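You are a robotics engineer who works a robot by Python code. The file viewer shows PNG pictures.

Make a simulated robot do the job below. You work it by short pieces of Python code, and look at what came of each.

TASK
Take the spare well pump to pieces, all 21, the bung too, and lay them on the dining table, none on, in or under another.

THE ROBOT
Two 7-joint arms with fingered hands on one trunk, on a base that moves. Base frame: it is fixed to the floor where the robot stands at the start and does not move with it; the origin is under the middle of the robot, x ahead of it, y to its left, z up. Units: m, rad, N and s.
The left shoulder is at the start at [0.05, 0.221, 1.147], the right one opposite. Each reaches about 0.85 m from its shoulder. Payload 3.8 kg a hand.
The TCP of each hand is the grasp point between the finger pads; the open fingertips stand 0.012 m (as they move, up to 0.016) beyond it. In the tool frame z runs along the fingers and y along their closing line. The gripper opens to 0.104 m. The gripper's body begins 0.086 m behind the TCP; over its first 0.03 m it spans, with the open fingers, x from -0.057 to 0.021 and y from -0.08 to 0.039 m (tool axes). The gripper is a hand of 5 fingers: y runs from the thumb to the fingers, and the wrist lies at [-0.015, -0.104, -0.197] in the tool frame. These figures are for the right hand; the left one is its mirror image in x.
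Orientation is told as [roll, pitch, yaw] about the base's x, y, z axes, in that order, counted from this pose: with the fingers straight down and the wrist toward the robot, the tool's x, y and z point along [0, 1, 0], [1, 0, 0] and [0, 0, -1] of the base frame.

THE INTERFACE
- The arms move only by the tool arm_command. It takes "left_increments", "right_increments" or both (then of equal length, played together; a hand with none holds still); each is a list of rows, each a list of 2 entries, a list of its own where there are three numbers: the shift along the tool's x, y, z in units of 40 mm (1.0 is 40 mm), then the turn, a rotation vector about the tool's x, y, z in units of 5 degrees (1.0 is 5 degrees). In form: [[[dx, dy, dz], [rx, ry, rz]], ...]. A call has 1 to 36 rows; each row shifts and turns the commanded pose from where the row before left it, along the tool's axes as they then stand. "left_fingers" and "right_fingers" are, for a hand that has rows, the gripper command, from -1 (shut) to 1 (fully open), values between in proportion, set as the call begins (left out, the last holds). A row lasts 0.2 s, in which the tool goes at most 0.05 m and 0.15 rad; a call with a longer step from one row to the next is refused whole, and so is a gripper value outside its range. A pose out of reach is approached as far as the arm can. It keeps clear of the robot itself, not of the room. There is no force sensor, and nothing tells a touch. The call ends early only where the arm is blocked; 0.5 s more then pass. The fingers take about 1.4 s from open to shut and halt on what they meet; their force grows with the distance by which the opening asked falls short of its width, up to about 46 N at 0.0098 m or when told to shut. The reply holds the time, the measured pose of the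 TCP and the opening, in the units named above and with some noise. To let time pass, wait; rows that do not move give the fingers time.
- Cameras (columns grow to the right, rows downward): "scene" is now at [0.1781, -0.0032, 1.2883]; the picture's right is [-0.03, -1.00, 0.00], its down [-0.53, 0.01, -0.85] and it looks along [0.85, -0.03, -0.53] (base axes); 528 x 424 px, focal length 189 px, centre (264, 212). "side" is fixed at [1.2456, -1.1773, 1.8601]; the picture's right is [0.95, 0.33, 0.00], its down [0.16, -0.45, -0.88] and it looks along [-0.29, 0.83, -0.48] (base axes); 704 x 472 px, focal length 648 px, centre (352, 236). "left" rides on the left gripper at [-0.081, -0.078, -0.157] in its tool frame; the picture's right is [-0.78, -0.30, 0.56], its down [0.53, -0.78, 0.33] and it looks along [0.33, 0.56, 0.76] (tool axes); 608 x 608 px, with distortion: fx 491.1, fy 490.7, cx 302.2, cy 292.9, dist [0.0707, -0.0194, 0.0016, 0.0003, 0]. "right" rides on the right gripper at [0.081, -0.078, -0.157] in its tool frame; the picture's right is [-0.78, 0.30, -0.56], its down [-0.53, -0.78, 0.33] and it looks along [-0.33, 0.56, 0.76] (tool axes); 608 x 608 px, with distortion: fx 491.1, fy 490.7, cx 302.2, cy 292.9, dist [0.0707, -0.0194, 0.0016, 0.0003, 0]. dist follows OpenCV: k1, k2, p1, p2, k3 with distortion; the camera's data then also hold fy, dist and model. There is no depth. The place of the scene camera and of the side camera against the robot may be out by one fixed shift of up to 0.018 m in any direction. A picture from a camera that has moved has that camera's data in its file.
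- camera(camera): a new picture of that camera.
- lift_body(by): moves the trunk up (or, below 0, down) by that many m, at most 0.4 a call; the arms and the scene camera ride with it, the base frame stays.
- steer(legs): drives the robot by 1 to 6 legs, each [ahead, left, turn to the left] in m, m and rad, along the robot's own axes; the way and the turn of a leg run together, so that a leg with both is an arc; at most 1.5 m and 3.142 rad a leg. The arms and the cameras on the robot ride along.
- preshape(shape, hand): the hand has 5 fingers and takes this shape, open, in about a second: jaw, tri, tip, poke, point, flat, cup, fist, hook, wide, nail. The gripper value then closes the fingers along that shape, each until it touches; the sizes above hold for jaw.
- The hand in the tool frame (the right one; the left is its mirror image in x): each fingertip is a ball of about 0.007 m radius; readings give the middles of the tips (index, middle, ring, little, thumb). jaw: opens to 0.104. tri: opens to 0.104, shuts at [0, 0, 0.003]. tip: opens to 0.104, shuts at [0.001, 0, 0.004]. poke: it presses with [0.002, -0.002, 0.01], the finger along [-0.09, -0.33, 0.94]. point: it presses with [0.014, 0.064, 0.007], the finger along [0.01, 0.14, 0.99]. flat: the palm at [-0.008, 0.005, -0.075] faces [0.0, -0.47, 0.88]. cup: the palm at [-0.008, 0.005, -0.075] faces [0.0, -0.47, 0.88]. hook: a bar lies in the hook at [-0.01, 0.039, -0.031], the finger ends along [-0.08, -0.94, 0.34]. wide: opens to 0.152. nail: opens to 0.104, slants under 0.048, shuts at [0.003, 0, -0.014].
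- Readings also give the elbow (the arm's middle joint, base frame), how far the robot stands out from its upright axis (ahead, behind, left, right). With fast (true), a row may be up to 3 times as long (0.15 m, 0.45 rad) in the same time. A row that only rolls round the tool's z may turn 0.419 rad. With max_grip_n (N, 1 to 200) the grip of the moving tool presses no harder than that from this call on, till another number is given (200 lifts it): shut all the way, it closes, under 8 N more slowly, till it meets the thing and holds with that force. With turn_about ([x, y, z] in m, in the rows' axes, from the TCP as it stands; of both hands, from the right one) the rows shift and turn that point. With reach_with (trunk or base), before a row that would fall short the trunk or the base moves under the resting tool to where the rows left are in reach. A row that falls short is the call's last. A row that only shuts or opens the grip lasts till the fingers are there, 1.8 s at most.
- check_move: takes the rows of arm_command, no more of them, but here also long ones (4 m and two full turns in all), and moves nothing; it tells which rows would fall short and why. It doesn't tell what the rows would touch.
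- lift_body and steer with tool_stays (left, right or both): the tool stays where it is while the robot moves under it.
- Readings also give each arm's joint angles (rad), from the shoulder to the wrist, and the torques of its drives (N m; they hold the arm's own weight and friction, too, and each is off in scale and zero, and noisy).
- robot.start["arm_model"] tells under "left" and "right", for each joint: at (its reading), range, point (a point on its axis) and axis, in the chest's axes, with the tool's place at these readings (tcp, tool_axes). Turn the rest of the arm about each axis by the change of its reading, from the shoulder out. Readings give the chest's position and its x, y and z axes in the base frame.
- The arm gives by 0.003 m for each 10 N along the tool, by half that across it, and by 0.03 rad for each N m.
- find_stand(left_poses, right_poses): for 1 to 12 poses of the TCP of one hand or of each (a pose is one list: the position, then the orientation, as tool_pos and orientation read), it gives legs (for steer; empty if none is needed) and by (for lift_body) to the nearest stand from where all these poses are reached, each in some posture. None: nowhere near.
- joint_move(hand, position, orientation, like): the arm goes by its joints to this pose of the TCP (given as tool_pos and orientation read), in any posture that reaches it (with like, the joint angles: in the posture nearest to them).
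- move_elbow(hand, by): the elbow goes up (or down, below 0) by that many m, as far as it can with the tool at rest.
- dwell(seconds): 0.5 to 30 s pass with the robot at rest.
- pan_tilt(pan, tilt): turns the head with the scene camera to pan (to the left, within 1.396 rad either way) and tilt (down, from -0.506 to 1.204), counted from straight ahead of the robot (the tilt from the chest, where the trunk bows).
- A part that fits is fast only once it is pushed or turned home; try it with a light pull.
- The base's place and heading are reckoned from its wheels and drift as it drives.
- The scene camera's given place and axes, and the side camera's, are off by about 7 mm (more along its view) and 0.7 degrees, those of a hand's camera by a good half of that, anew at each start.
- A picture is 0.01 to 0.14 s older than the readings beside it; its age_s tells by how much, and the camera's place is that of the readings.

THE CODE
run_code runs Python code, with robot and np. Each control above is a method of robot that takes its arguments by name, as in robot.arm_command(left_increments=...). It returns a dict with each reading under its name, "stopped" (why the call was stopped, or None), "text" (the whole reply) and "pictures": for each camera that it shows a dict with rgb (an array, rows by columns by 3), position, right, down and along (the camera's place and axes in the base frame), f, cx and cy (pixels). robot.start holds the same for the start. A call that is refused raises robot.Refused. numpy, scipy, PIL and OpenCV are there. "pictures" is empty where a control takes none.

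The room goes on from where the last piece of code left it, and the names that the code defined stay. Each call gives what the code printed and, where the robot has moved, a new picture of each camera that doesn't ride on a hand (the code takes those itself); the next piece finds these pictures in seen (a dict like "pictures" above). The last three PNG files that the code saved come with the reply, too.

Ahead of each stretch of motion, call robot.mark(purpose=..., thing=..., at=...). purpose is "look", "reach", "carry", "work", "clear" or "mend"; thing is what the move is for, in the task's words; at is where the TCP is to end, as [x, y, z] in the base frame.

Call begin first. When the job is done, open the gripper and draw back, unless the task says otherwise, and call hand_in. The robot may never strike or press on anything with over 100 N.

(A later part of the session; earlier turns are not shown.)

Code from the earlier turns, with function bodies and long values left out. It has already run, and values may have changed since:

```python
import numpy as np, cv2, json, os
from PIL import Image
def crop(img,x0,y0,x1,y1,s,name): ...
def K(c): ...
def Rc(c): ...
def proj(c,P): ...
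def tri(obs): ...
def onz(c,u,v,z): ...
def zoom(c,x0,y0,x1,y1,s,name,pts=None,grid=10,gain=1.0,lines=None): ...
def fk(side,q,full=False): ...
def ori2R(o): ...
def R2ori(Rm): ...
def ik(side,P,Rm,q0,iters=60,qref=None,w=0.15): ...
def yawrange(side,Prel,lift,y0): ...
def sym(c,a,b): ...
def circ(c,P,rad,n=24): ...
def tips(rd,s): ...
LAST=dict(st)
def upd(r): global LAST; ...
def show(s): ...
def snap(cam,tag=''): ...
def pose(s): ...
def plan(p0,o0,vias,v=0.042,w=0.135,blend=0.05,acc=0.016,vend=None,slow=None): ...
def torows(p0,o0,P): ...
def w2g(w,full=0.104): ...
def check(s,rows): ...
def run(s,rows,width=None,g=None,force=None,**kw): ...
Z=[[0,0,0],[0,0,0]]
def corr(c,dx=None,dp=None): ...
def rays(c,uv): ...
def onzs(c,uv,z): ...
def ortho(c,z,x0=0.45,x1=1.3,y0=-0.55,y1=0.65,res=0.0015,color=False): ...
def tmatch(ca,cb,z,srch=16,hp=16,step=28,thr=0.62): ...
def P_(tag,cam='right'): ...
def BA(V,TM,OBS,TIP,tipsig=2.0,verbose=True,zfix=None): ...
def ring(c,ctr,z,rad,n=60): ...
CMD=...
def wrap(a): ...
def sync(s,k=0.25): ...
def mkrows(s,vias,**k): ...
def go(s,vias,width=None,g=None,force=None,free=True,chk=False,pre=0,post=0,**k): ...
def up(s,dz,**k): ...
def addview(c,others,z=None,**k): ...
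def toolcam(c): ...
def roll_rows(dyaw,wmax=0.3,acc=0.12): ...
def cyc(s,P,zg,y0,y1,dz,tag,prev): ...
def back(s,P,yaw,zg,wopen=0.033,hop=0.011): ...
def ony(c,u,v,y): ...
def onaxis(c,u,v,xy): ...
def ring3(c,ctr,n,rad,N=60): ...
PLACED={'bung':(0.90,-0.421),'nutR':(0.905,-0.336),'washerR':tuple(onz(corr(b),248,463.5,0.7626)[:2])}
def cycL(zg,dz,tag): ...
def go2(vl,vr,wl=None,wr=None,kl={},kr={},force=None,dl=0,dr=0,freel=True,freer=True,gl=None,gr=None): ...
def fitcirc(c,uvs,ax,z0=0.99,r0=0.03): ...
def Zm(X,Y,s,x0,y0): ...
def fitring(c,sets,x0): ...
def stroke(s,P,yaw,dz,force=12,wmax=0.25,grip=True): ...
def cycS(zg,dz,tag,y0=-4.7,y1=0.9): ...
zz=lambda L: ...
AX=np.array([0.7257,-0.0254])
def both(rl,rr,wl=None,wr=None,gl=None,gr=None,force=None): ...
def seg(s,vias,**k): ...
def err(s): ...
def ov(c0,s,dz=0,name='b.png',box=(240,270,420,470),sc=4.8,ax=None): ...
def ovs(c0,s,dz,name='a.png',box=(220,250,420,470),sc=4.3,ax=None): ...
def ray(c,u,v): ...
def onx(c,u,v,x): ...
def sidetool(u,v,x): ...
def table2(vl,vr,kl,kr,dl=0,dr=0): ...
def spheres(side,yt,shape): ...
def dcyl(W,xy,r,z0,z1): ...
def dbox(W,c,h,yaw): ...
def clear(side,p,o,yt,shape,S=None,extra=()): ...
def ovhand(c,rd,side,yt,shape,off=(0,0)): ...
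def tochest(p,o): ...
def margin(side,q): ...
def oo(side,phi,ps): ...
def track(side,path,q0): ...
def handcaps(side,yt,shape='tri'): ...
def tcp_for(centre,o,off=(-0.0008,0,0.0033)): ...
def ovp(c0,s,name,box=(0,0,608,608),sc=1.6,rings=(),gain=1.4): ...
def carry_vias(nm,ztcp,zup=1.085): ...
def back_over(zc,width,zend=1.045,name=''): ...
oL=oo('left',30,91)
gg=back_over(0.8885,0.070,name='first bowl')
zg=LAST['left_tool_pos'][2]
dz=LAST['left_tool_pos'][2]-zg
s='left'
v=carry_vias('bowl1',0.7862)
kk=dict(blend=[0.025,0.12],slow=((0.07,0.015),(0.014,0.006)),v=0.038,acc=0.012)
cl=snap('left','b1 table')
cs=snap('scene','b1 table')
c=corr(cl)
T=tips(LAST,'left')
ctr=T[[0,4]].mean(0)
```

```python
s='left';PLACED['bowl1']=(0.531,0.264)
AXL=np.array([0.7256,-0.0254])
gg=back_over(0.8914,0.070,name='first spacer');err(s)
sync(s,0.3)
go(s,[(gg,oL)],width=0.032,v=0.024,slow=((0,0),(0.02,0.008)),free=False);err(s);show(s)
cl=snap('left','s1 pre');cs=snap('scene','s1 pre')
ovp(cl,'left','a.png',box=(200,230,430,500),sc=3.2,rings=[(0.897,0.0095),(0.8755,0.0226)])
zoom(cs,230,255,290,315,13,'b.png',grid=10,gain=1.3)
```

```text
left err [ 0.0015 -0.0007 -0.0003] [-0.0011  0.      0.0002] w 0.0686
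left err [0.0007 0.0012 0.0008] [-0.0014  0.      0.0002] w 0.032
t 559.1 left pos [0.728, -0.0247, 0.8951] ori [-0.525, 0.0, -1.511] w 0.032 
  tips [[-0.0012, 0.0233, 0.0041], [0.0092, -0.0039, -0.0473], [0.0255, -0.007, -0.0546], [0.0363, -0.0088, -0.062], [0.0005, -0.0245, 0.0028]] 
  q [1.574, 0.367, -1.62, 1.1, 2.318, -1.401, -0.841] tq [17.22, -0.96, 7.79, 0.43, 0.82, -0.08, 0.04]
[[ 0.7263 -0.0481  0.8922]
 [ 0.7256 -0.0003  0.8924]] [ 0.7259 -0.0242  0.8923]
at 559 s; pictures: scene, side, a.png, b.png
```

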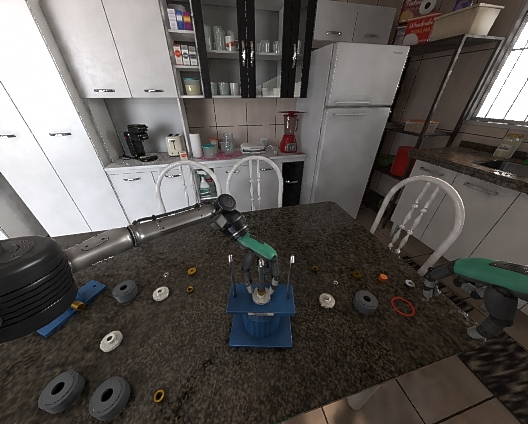

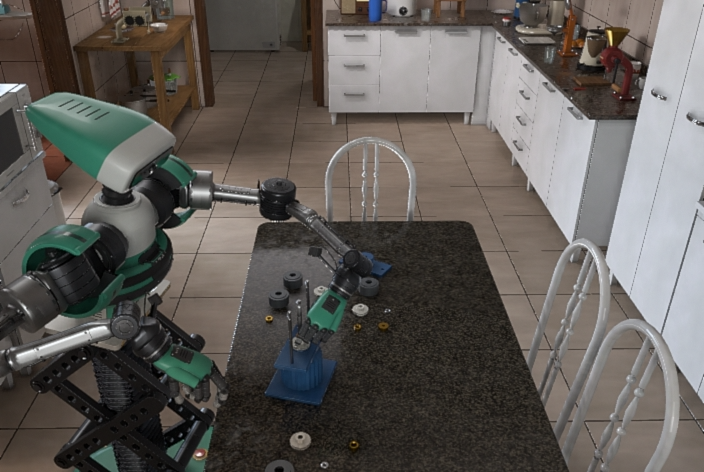

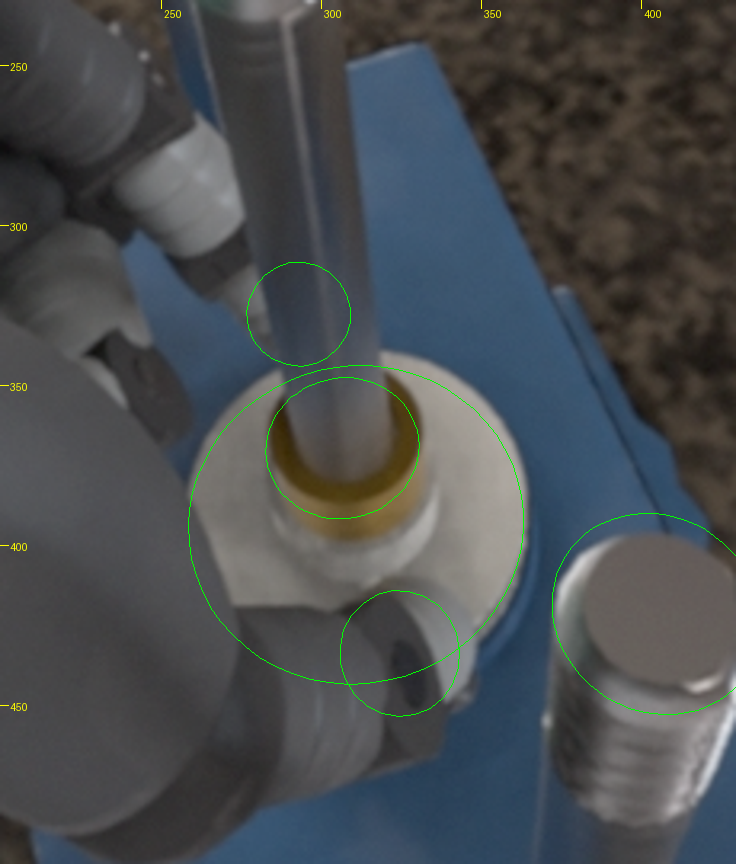

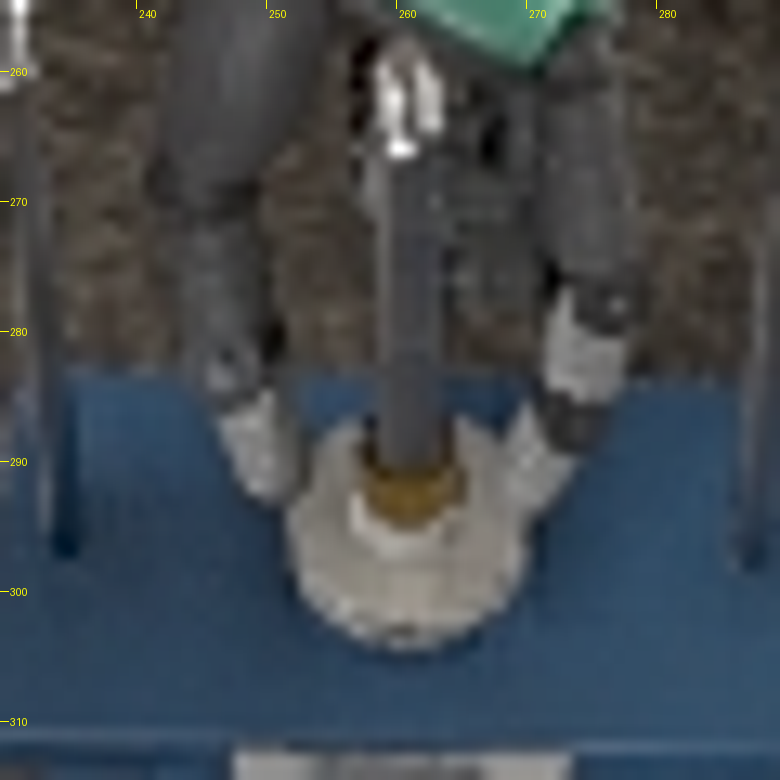

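```python
s='left';zg=LAST['left_tool_pos'][2]
robot.mark(purpose='carry',thing='first spacer',at=[0.657,0.166,0.7712])
go(s,[(CMD[s][0]+[0,0,0.045],None)],g=-1,force=7,pre=6,v=0.014,slow=((0.01,0.006),(0,0)),free=False);err(s);show(s)
cl=snap('left','s1 up');cs=snap('scene','s1 up')
zoom(cl,200,230,430,500,3.0,'a.png',grid=50,gain=1.4)
zoom(cs,230,245,290,315,12,'b.png',grid=10,gain=1.3)
```

```text
left err [ 0.0003  0.0012 -0.0007] [-0.0014  0.      0.0002] w 0.0176
t 562.6 left pos [0.7276, -0.0247, 0.9386] ori [-0.525, 0.0, -1.511] w 0.0176 
  tips [[-0.0003, 0.015, 0.004], [0.0078, -0.0029, -0.0552], [0.0253, -0.0054, -0.0614], [0.0359, -0.0062, -0.0679], [-0.0003, -0.0155, 0.003]] 
  q [1.646, 0.386, -1.604, 1.138, 2.351, -1.436, -0.784] tq [17.58, -0.71, 7.64, 0.49, 0.97, -0.04, 0.1]
at 563 s; pictures: scene, side, a.png, b.png
```

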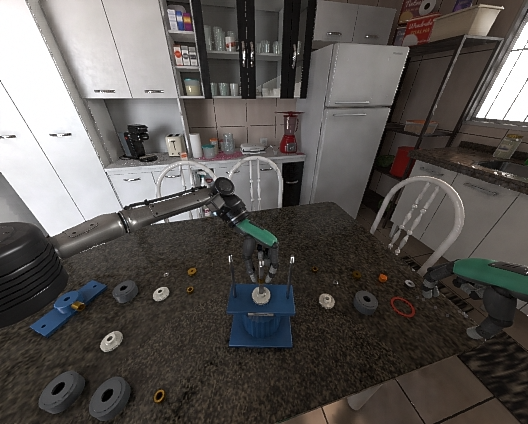

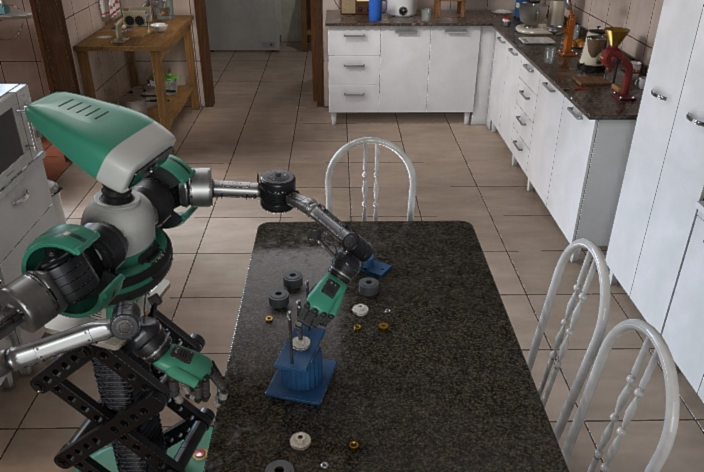

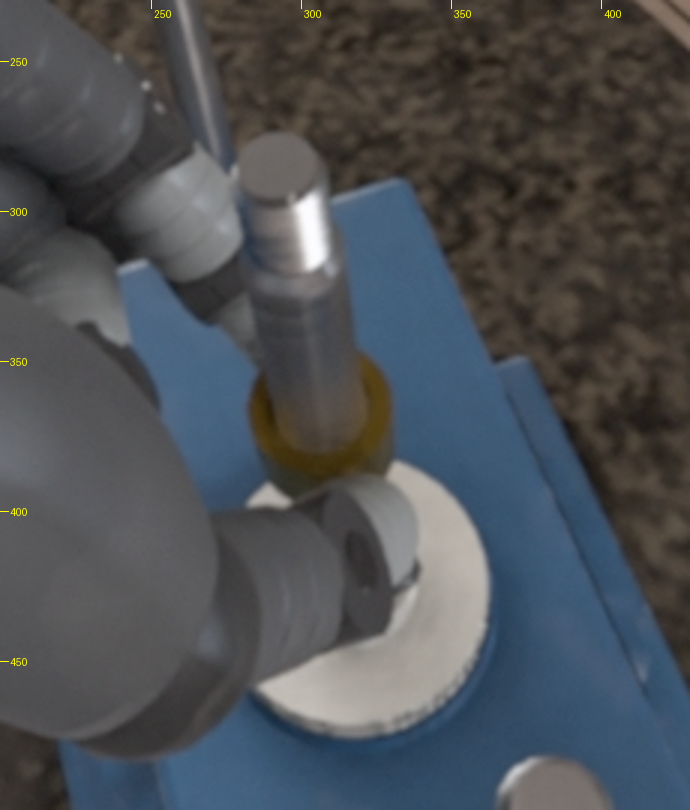

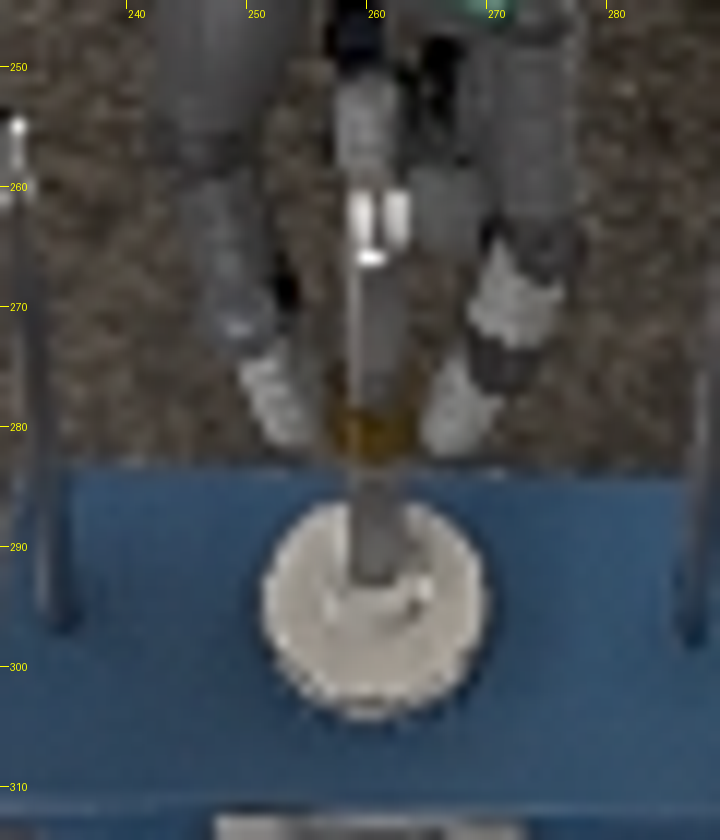

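```python
s='left';sync(s,0.3)
def pathclear(P,yt,skip=0):
    S=spheres('left',yt,'tip');m=[]
    for (p0,o0),(p1,o1) in zip(P[skip:-1],P[skip+1:]):
        for t in(0.33,0.66,1):
            cc=clear('left',p0+(p1-p0)*t,o0+(o1-o0)*t,yt,'tip',S);m.append((min(cc[k][0] for k in('NL','NR','shaft','flange')),round(float((p0+(p1-p0)*t)[2]),3)))
    return min(m)
v=carry_vias('spacer1',0.7708,zup=1.075);v[1]=([v[1][0][0],v[1][0][1],1.04],v[1][1]);kk=dict(blend=[0.025,0.09],slow=((0.07,0.015),(0.014,0.006)),v=0.038,acc=0.012)
P=plan(*CMD[s],v,**kk);m=pathclear(P,0.016,skip=6);print(m);assert m[0]>0.02
go(s,v,chk=True,**kk);err(s);show(s)
cl=snap('left','s1 table');cs=snap('scene','s1 table')
c=corr(cl);T=tips(LAST,'left');ctr=T[[0,4]].mean(0);print(ctr)
zoom(cl,200,230,430,500,3.0,'a.png',grid=50,gain=1.4,lines=[ring(c,ctr[:2],0.7725,0.0095),ring(c,ctr[:2],0.7603,0.0095)])
zoom(cs,120,260,240,370,7,'b.png',grid=20,gain=1.3)
```

```text
(0.0395, 1.059)
left err [ 0.0003 -0.0004  0.0007] [0.0023 0.0023 0.0023] w 0.0175
t 567.7 left pos [0.6577, 0.1649, 0.7717] ori [-0.521, 0.003, -1.397] w 0.0175 
  tips [[-0.0003, 0.015, 0.004], [0.0082, -0.0027, -0.0534], [0.0253, -0.0054, -0.0614], [0.0366, -0.0074, -0.0684], [-0.0003, -0.0155, 0.003]] 
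  q [1.354, 0.848, -1.663, 1.283, 2.269, -1.33, -1.145] tq [13.29, 2.05, 6.13, 1.38, 0.57, -0.2, 0.05]
[0.6557 0.1648 0.7688]
at 568 s; pictures: scene, side, a.png, b.png
```

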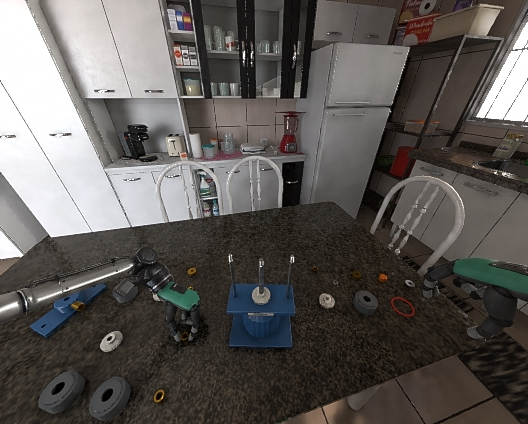

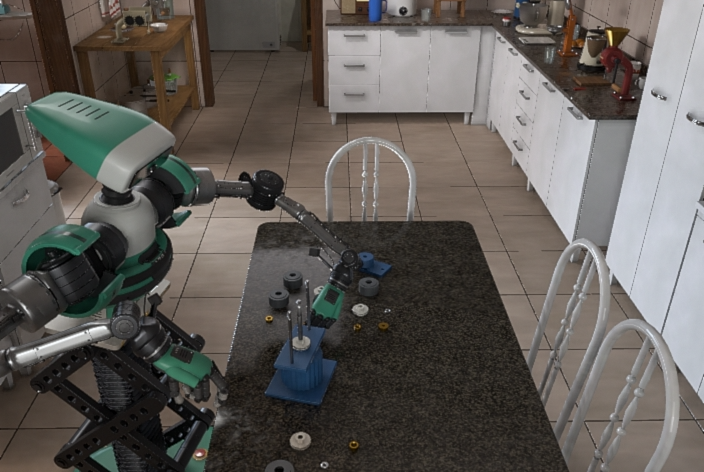

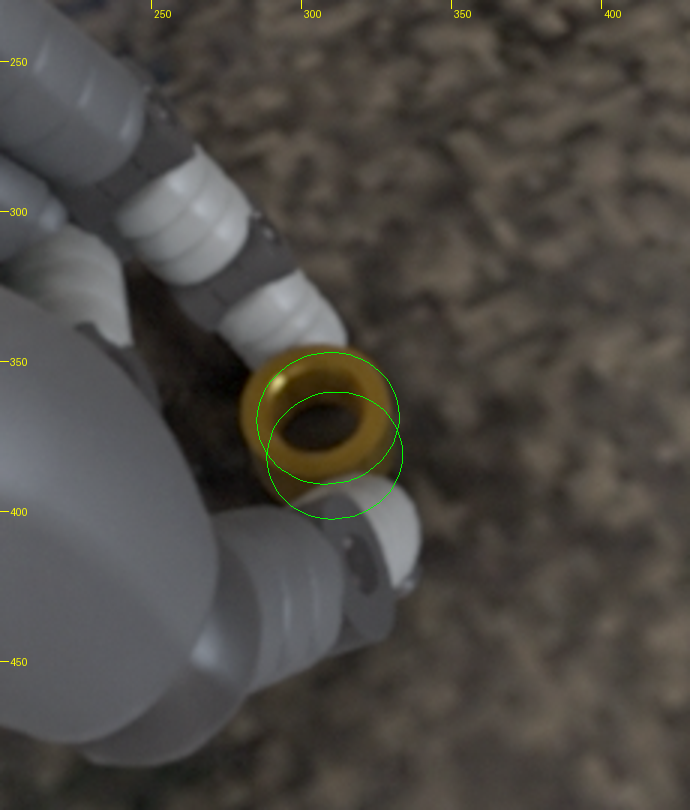

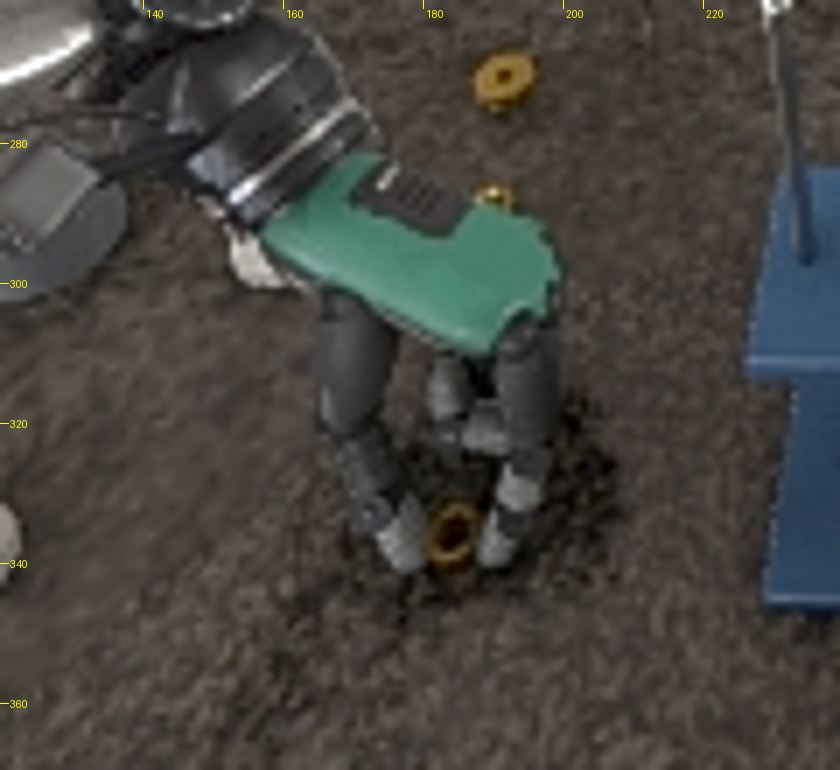

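```python
s='left';PLACED['spacer1']=(0.657,0.165)
AXL=np.array([0.7252,-0.0254])
gg=tcp_for([AXL[0],AXL[1],0.8753],oL,off=(0,-0.0006,0.0033));p=CMD[s][0].copy();print(gg)
robot.mark(purpose='reach',thing='first impeller',at=gg.round(4).tolist())
vv=[([p[0],p[1],1.055],None),([gg[0],gg[1],1.085],oL),([gg[0],gg[1],0.885],oL)]
kk=dict(blend=[0.09,0.03],slow=((0.014,0.009),(0.14,0.022)))
P=plan(*CMD[s],vv,**kk);print(len(P),pathclear(P[:-9],0.033),pathclear(P,0.033))
vv[-1]=(gg,oL)
P=plan(*CMD[s],vv,**kk)
for p_,o_ in P: print(p_)
print(clear('left',gg,oL,0.033,'tip'))
```

```text
[ 0.7269 -0.0259  0.8782]
22 (0.0496, 1.067) (0.0074, 0.885)
[0.6574 0.1653 0.7785]
[0.6574 0.1653 0.7879]
[0.6574 0.1653 0.8085]
[0.6574 0.1653 0.8445]
[0.6574 0.1653 0.8859]
[0.6574 0.1653 0.9273]
[0.6574 0.1652 0.9686]
[0.6597 0.1588 1.0093]
[0.6675 0.1376 1.0434]
[0.6798 0.1037 1.063 ]
[0.6937 0.0655 1.0707]
[0.7076 0.027  1.0767]
[ 0.7216 -0.0115  1.0804]
[ 0.7269 -0.0259  1.0467]
[ 0.7269 -0.0259  1.0176]
[ 0.7269 -0.0259  0.996 ]
[ 0.7269 -0.0259  0.9743]
[ 0.7269 -0.0259  0.9526]
[ 0.7269 -0.0259  0.9309]
[ 0.7269 -0.0259  0.9093]
[ 0.7269 -0.0259  0.8881]
[ 0.7269 -0.0259  0.8782]
{'shaft': (0.0099, 'mid1'), 'NL': (0.0145, 'th1'), 'NR': (0.013, 'idx0'), 'flange': (0.0006, 'th2'), 'table': (0.1063, 'th2')}
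at 568 s; pictures: none, as the robot has not moved
```

```python
s='left'
P2=P[:-2]+[(np.array([gg[0],gg[1],z]),np.array(oL)) for z in(0.894,0.8855,0.8808,gg[2])]
rows=[Z]*3+torows(*CMD[s],P2);t=check(s,rows);print(t);assert t.startswith('every row')
r=run(s,rows,width=0.051);CMD[s]=[gg.copy(),np.array(oL,float)];err(s);show(s)
cl=snap('left','i1 pre');cs=snap('scene','i1 pre')
ovp(cl,'left','a.png',box=(200,200,430,500),sc=3.0,rings=[(0.8837,0.011),(0.8755,0.0226)])
zoom(cs,230,255,290,315,13,'b.png',grid=10,gain=1.3)
zoom(cs,30,290,230,424,4,'c.png',grid=20,gain=1.3)
```

```text
every row is in reach
left fingertips at the last pose, as now bent (base frame): [[0.725, -0.04, 0.875], [0.761, -0.02, 0.921], [0.779, -0.016, 0.92], [0.792, -0.015, 0.919], [0.724, -0.01, 0.876]]
left err [0.0002 0.0001 0.0019] [ 0.0036  0.003  -0.0028] w 0.0511
t 574.5 left pos [0.7271, -0.0258, 0.8801] ori [-0.52, 0.003, -1.514] w 0.0511 
  tips [[0.0007, 0.0318, 0.0043], [0.0091, -0.0029, -0.047], [0.025, -0.0072, -0.0548], [0.0349, -0.0088, -0.0619], [-0.0005, -0.0331, 0.0029]] 
  q [1.552, 0.358, -1.628, 1.086, 2.307, -1.384, -0.866] tq [16.04, -1.11, 6.64, 0.53, 0.57, -0.04, -0.01]
[[ 0.7274 -0.0576  0.8759]
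 [ 0.7233  0.0071  0.8779]] [ 0.7254 -0.0252  0.8769]
at 575 s; pictures: scene, side, a.png, b.png, c.png
```

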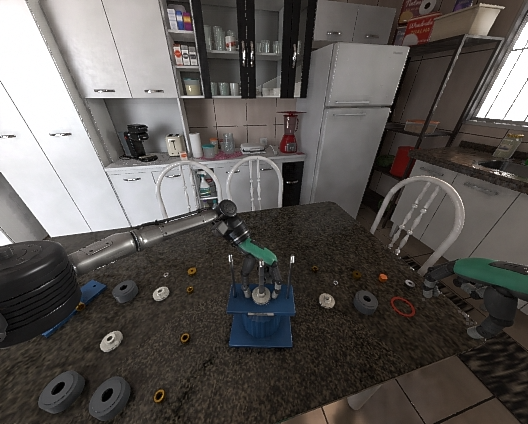

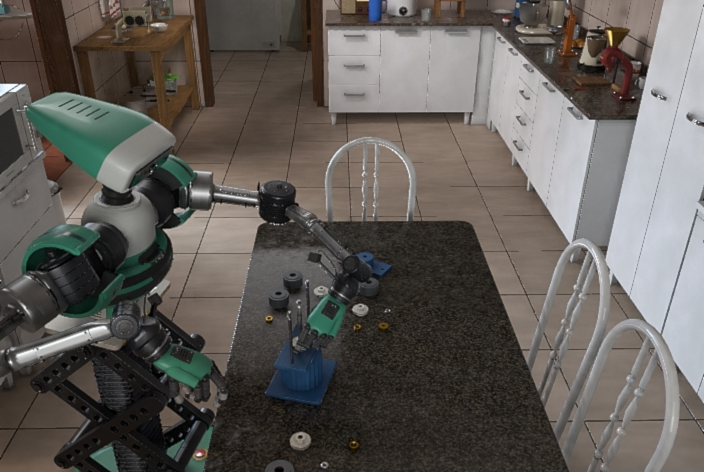

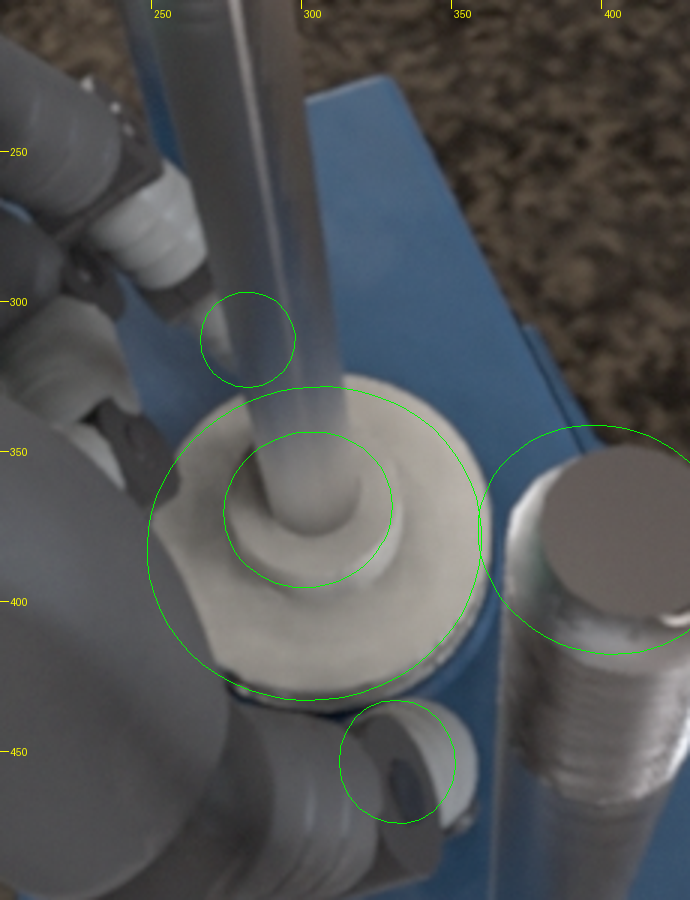

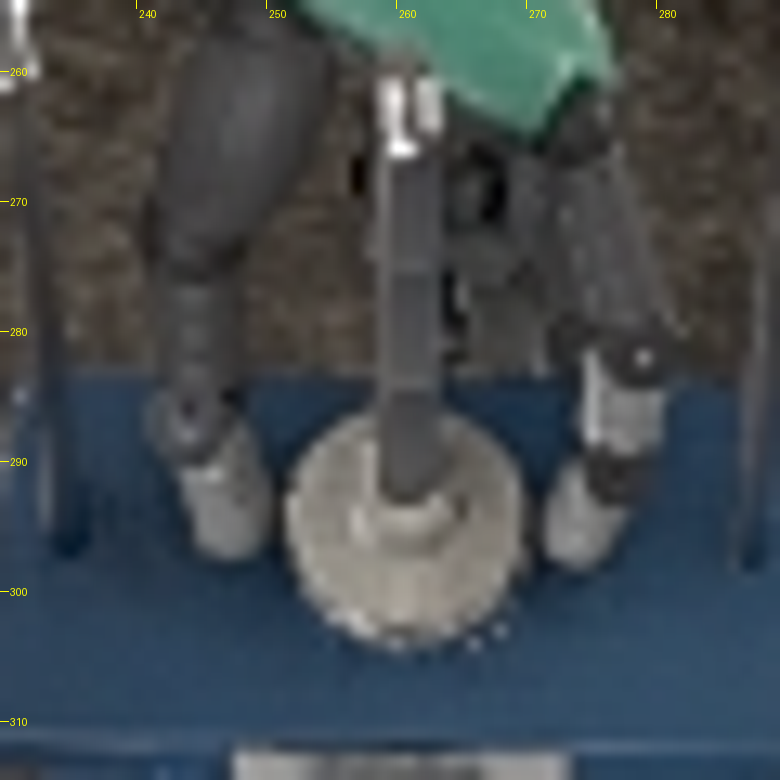

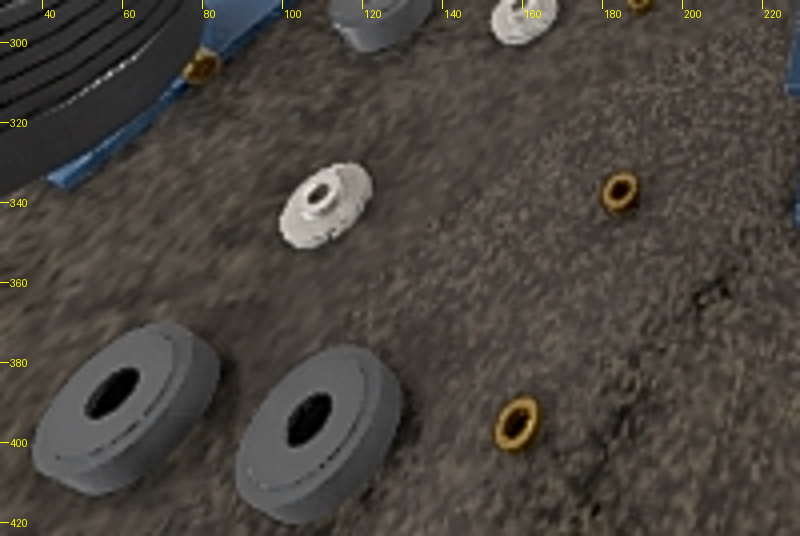

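```python
for tag in['i2 pre','i2 back','i1 pre','b1 table','s1 table','s1 up']:
    c=P_(tag,'scene');print(tag,np.round(c['position'],4),[np.round(proj(c,[[AX[0],AX[1],z]])[0],2) for z in(0.9055,0.8755)])
def disc_centroid(c,box):
    x0,y0,x1,y1=box;a=np.asarray(c['rgb']).astype(float)[y0:y1,x0:x1]
    return a
from scipy.ndimage import map_coordinates
def edges(c,u,v0,v1):
    a=np.asarray(c['rgb']).astype(float);g=a[:,:,0]
    return [(v,int(g[v,u-1:u+2].mean())) for v in range(v0,v1)]
for tag,u,v0,v1 in[('i2 pre',256,277,300),('i1 pre',256,284,307),('s1 table',256,284,307)]:
    print(tag,edges(P_(tag,'scene'),u,v0,v1))
ims=[]
for tag in['i2 pre','i1 pre']:
    ims.append(zoom(P_(tag,'scene'),236,270,286,315,12,'t.png',grid=5,gain=1.2))
W=Image.new('RGB',(1200,540));W.paste(ims[0],(0,0));W.paste(ims[1],(600,0));W.save('a.png')
ims=[]
for tag in['i2 pre','i1 pre']:
    ims.append(zoom(P_(tag,'left'),240,300,380,490,4.2,'t.png',grid=20,gain=1.3))
W=Image.new('RGB',(1180,800));W.paste(ims[0],(0,0));W.paste(ims[1],(590,0));W.save('b.png')
```

```text
i2 pre [ 0.4358 -0.0659  1.2894] [array([257.32, 282.54]), array([257.5 , 290.36])]
i2 back [ 0.4352 -0.0659  1.2907] [array([257.36, 282.96]), array([257.54, 290.77])]
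i1 pre [ 0.4354 -0.0658  1.2894] [array([257.37, 282.48]), array([257.55, 290.3 ])]
b1 table [ 0.4354 -0.0657  1.2902] [array([257.4, 282.8]), array([257.58, 290.61])]
s1 table [ 0.4353 -0.0659  1.2898] [array([257.34, 282.6 ]), array([257.53, 290.42])]
s1 up [ 0.4352 -0.066   1.2901] [array([257.32, 282.71]), array([257.5 , 290.53])]
i2 pre [(277, 42), (278, 54), (279, 57), (280, 84), (281, 100), (282, 109), (283, 112), (284, 107), (285, 108), (286, 114), (287, 116), (288, 116), (289, 120), (290, 122), (291, 125), (292, 130), (293, 132), (294, 152), (295, 136), (296, 48), (297, 51), (298, 41), (299, 42)]
i1 pre [(284, 26), (285, 21), (286, 21), (287, 66), (288, 100), (289, 102), (290, 102), (291, 107), (292, 103), (293, 114), (294, 129), (295, 132), (296, 125), (297, 129), (298, 129), (299, 129), (300, 133), (301, 123), (302, 142), (303, 74), (304, 28), (305, 22), (306, 24)]
s1 table [(284, 50), (285, 41), (286, 40), (287, 99), (288, 146), (289, 144), (290, 140), (291, 139), (292, 138), (293, 137), (294, 141), (295, 143), (296, 135), (297, 136), (298, 138), (299, 141), (300, 143), (301, 135), (302, 125), (303, 56), (304, 32), (305, 25), (306, 29)]
at 575 s; pictures: a.png, t.png, b.png
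```

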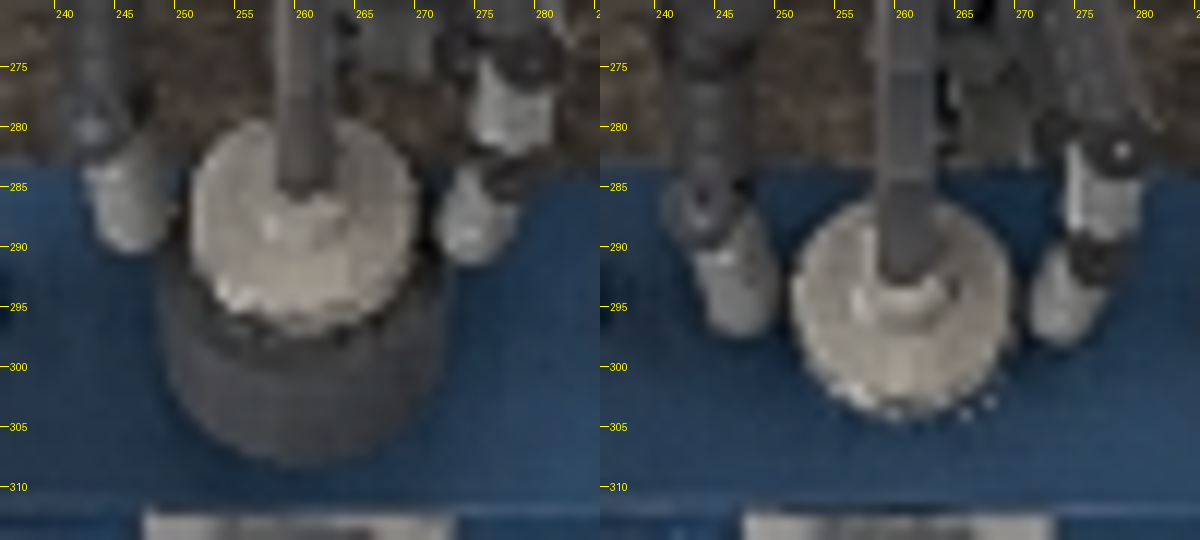

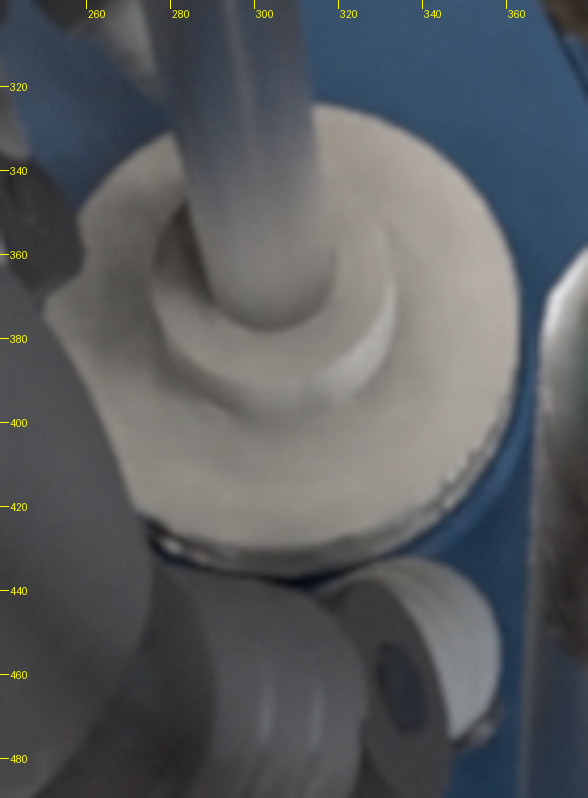

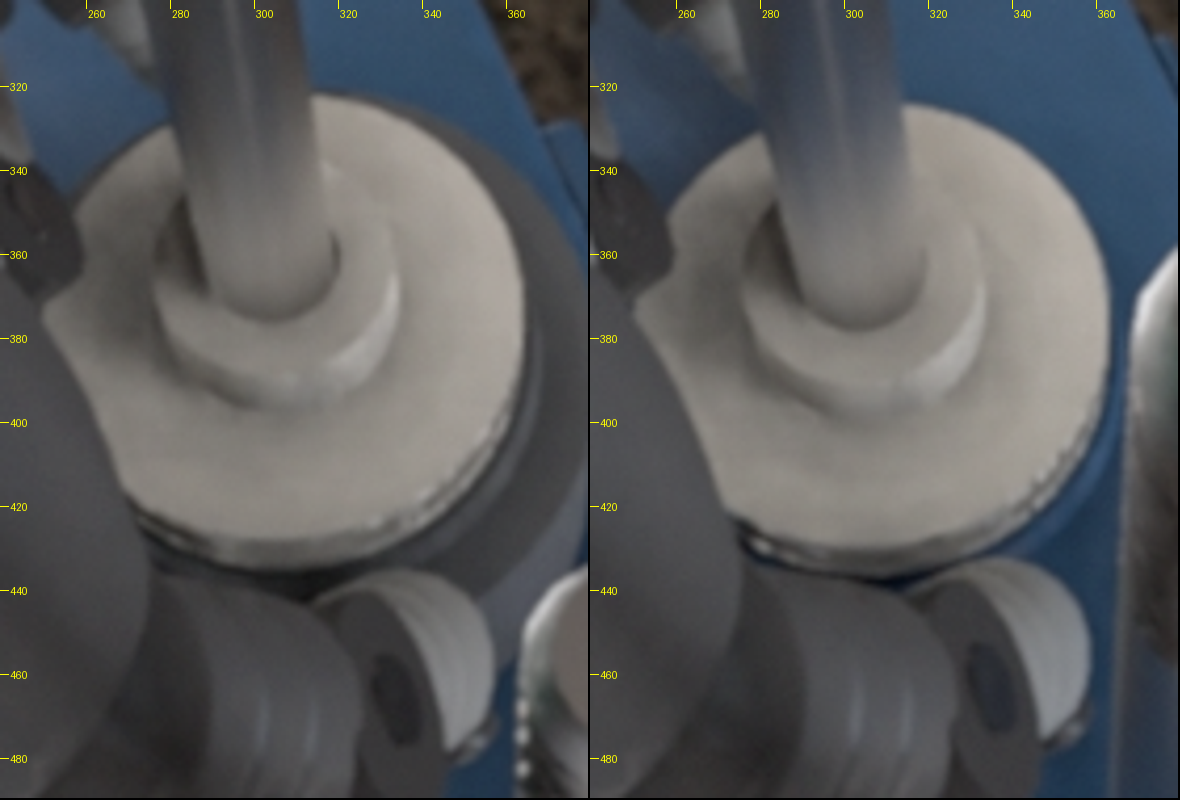

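```python
s='left'
go(s,[(CMD[s][0]+[0,0,0.0029],None)],free=False);err(s);show(s)
upd(robot.arm_command(left_increments=[Z]*5,left_fingers=-1,max_grip_n=8));err(s);show(s)
zg=LAST['left_tool_pos'][2]
T=tips(LAST,'left');wd=np.linalg.norm(T[0]-T[4])-0.014;print(T[[0,4]],wd)
cl=snap('left','i1 grip');zoom(cl,240,280,400,490,4.0,'a.png',grid=20,gain=1.3)
assert 0.034<wd<0.044
robot.mark(purpose='carry',thing='first impeller',at=[0.647,0.256,0.7715])
up(s,0.012,v=0.005,free=False);err(s);show(s)
cl=snap('left','i1 up');cs=snap('scene','i1 up')
zoom(cl,240,280,400,490,4.0,'b.png',grid=20,gain=1.3)
zoom(cs,230,255,290,315,13,'c.png',grid=10,gain=1.3)
```

```text
left err [-0.0015 -0.0002  0.    ] [ 0.0036  0.005  -0.0048] w 0.0512
t 575.1 left pos [0.7254, -0.0261, 0.8811] ori [-0.52, 0.005, -1.516] w 0.0512 
  tips [[0.0007, 0.0318, 0.0043], [0.0091, -0.0029, -0.047], [0.025, -0.0072, -0.0548], [0.0349, -0.0088, -0.0619], [-0.001, -0.0325, 0.0033]] 
  q [1.553, 0.361, -1.627, 1.094, 2.306, -1.384, -0.86] tq [17.06, -0.05, 7.85, 0.9, 1.04, -0.02, 0.06]
left err [-0.0016 -0.0001  0.0002] [ 0.0036  0.003  -0.0028] w 0.0394
t 577.0 left pos [0.7253, -0.026, 0.8813] ori [-0.52, 0.003, -1.514] w 0.0394 
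  tips [[0.0002, 0.0261, 0.0041], [0.0076, -0.003, -0.0572], [0.0247, -0.006, -0.0629], [0.0355, -0.0052, -0.0695], [-0.0005, -0.028, 0.003]] 
  q [1.553, 0.363, -1.627, 1.096, 2.307, -1.384, -0.86] tq [17.43, -0.84, 7.65, 0.77, 0.99, 0.02, 0.04]
[[ 0.7249 -0.0522  0.8776]
 [ 0.7218  0.0019  0.879 ]] 0.04011570936428718
left err [ 0.0005  0.0002 -0.0001] [ 0.0036  0.003  -0.0028] w 0.0391
t 578.0 left pos [0.7274, -0.0257, 0.893] ori [-0.52, 0.003, -1.514] w 0.0391 
  tips [[0.0002, 0.0261, 0.0041], [0.009, -0.0024, -0.0583], [0.0252, -0.0045, -0.0658], [0.037, -0.0053, -0.0698], [-0.0005, -0.028, 0.003]] 
  q [1.569, 0.37, -1.614, 1.11, 2.307, -1.395, -0.84] tq [17.91, -0.44, 7.97, 0.71, 0.99, 0.02, 0.1]
at 578 s; pictures: scene, side, a.png, b.png, c.png
```

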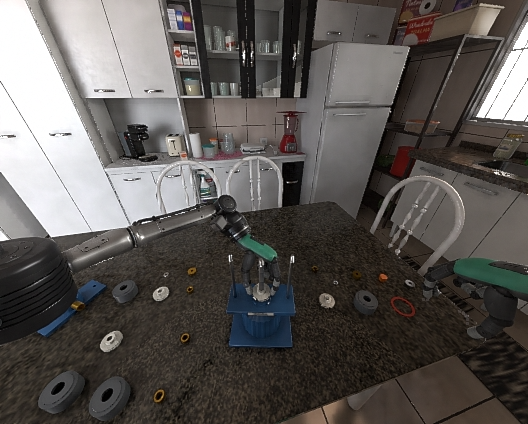

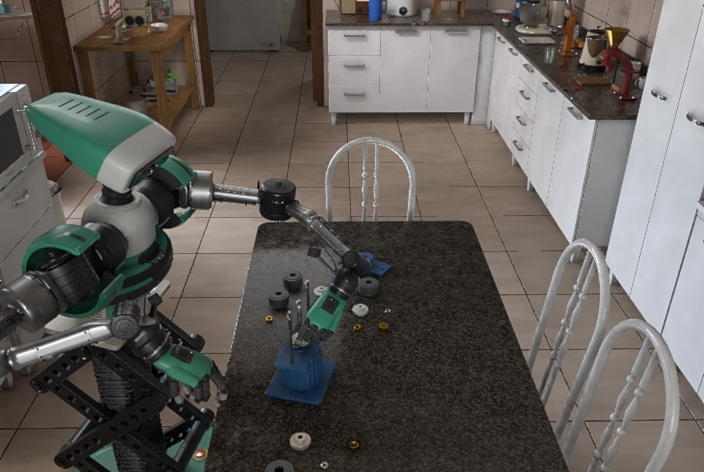

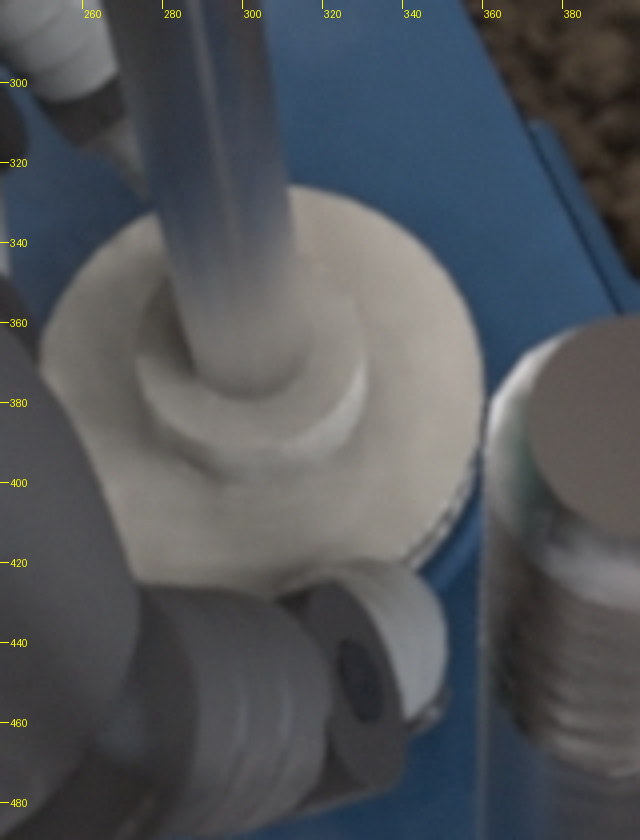

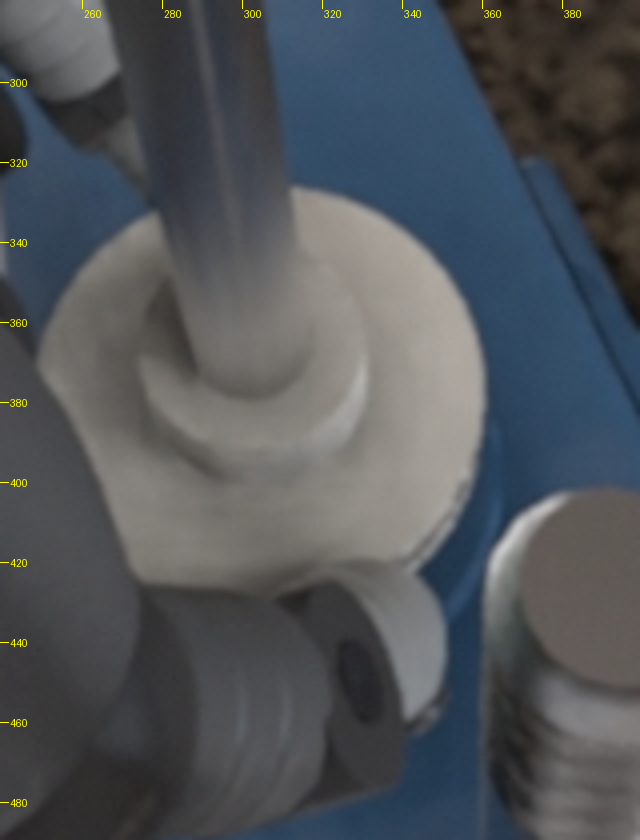

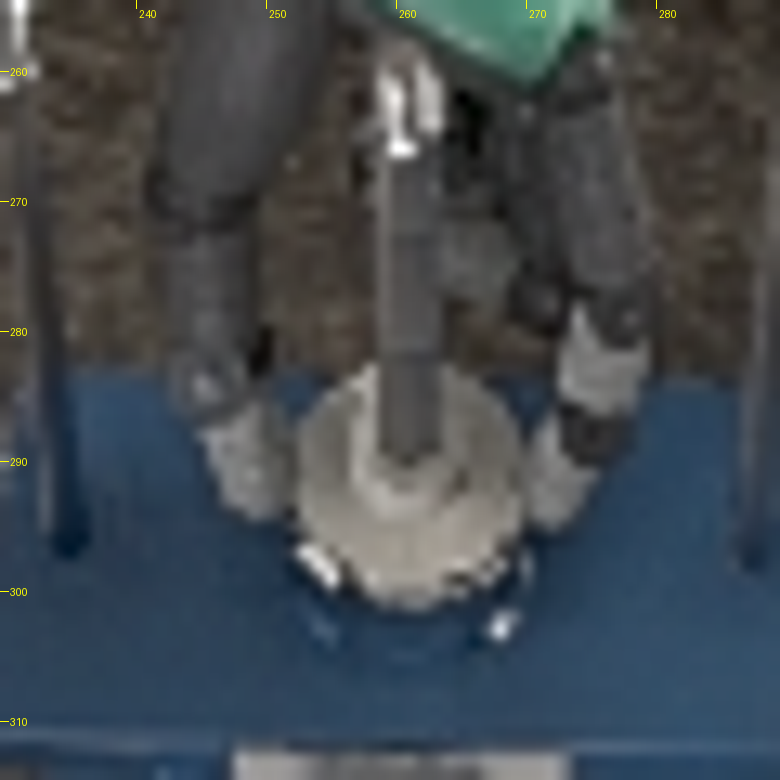

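```python
s='left'
up(s,0.112,v=0.018,free=False);err(s);show(s)
cl=snap('left','i1 up2');cs=snap('scene','i1 up2')
zoom(cl,240,280,400,490,4.0,'a.png',grid=20,gain=1.3)
zoom(cs,220,220,300,320,9,'b.png',grid=10,gain=1.3)
```

```text
left err [-0.0008 -0.0001  0.0006] [ 0.0036  0.003  -0.0048] w 0.039
t 580.0 left pos [0.7261, -0.026, 1.0057] ori [-0.52, 0.003, -1.516] w 0.039 
  tips [[0.0002, 0.0261, 0.0041], [0.009, -0.0024, -0.0583], [0.0252, -0.0045, -0.0658], [0.037, -0.0053, -0.0698], [-0.0005, -0.028, 0.003]] 
  q [1.747, 0.394, -1.56, 1.161, 2.389, -1.506, -0.7] tq [17.12, -0.12, 7.83, 0.38, 0.97, 0.17, 0.12]
at 580 s; pictures: scene, side, a.png, b.png
```

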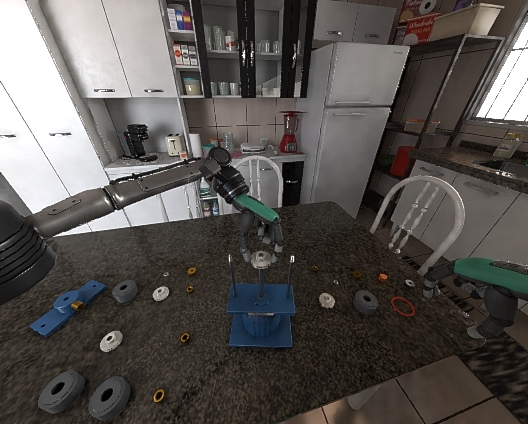

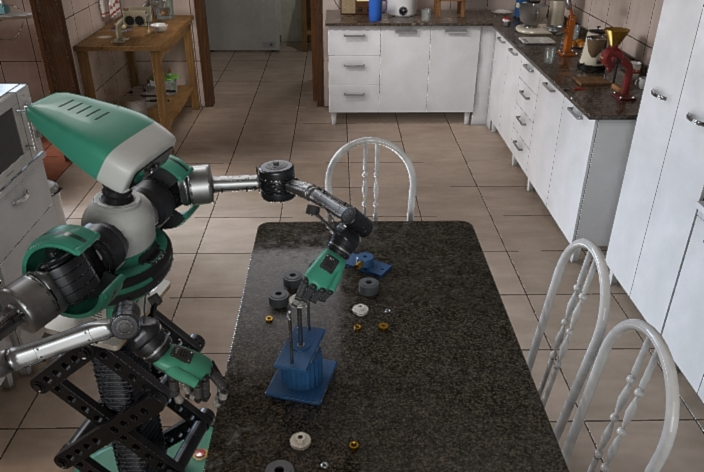

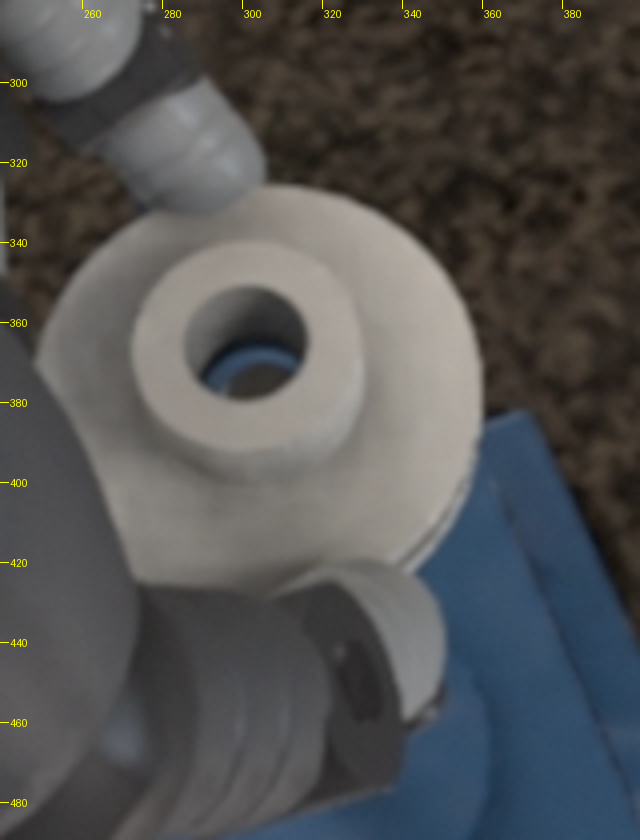

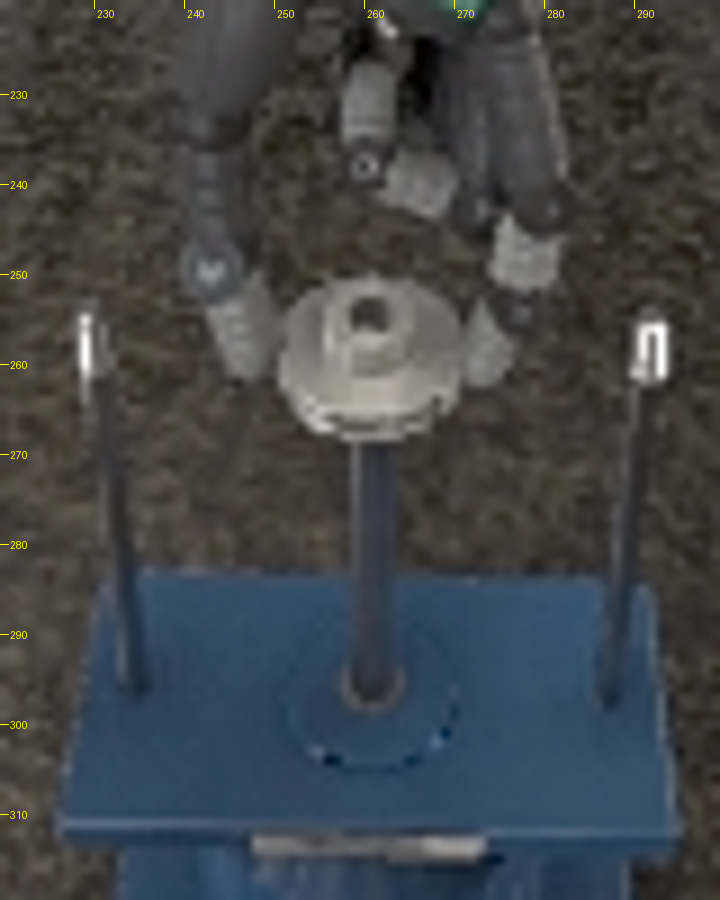

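```python
s='left';sync(s,0.3)
v=carry_vias('imp1',0.7714,zup=1.075);kk=dict(blend=[0.025,0.1],slow=((0.012,0.012),(0.014,0.006)),v=0.038,acc=0.012)
P=plan(*CMD[s],v,**kk);m=pathclear(P,0.028,skip=3);print(m);assert m[0]>0.02
go(s,v,chk=True,**kk);err(s);show(s)
cl=snap('left','i1 table');cs=snap('scene','i1 table');cd=snap('side','i1 table')
c=corr(cl);T=tips(LAST,'left');ctr=T[[0,4]].mean(0);print(ctr)
zoom(cl,200,230,430,500,2.6,'a.png',grid=50,gain=1.4,lines=[ring(c,ctr[:2],0.7683,0.0226)])
zoom(cs,240,275,282,312,20,'b.png',grid=10,gain=1.3)
p=proj(cd,[[AX[0],AX[1],0.87]])[0];u,v_=int(p[0])-4,int(p[1]);zoom(cd,u-22,v_-22,u+22,v_+18,20,'c.png',grid=10,gain=1.3)
```

```text
(0.0328, 1.054)
left err [0.0002 0.0001 0.0008] [ 0.0011 -0.0014 -0.0015] w 0.039
t 584.4 left pos [0.6475, 0.2556, 0.7725] ori [-0.521, -0.001, -1.352] w 0.039 
  tips [[0.0002, 0.0261, 0.0041], [0.009, -0.0024, -0.0583], [0.0252, -0.0045, -0.0658], [0.037, -0.0053, -0.0698], [-0.0018, -0.0276, 0.0034]] 
  q [1.365, 0.956, -1.689, 1.159, 2.323, -1.438, -1.307] tq [12.29, 2.28, 6.84, -0.04, 0.48, -0.31, -0.01]
[0.6448 0.2558 0.7696]
at 584 s; pictures: scene, side, a.png, b.png, c.png
```

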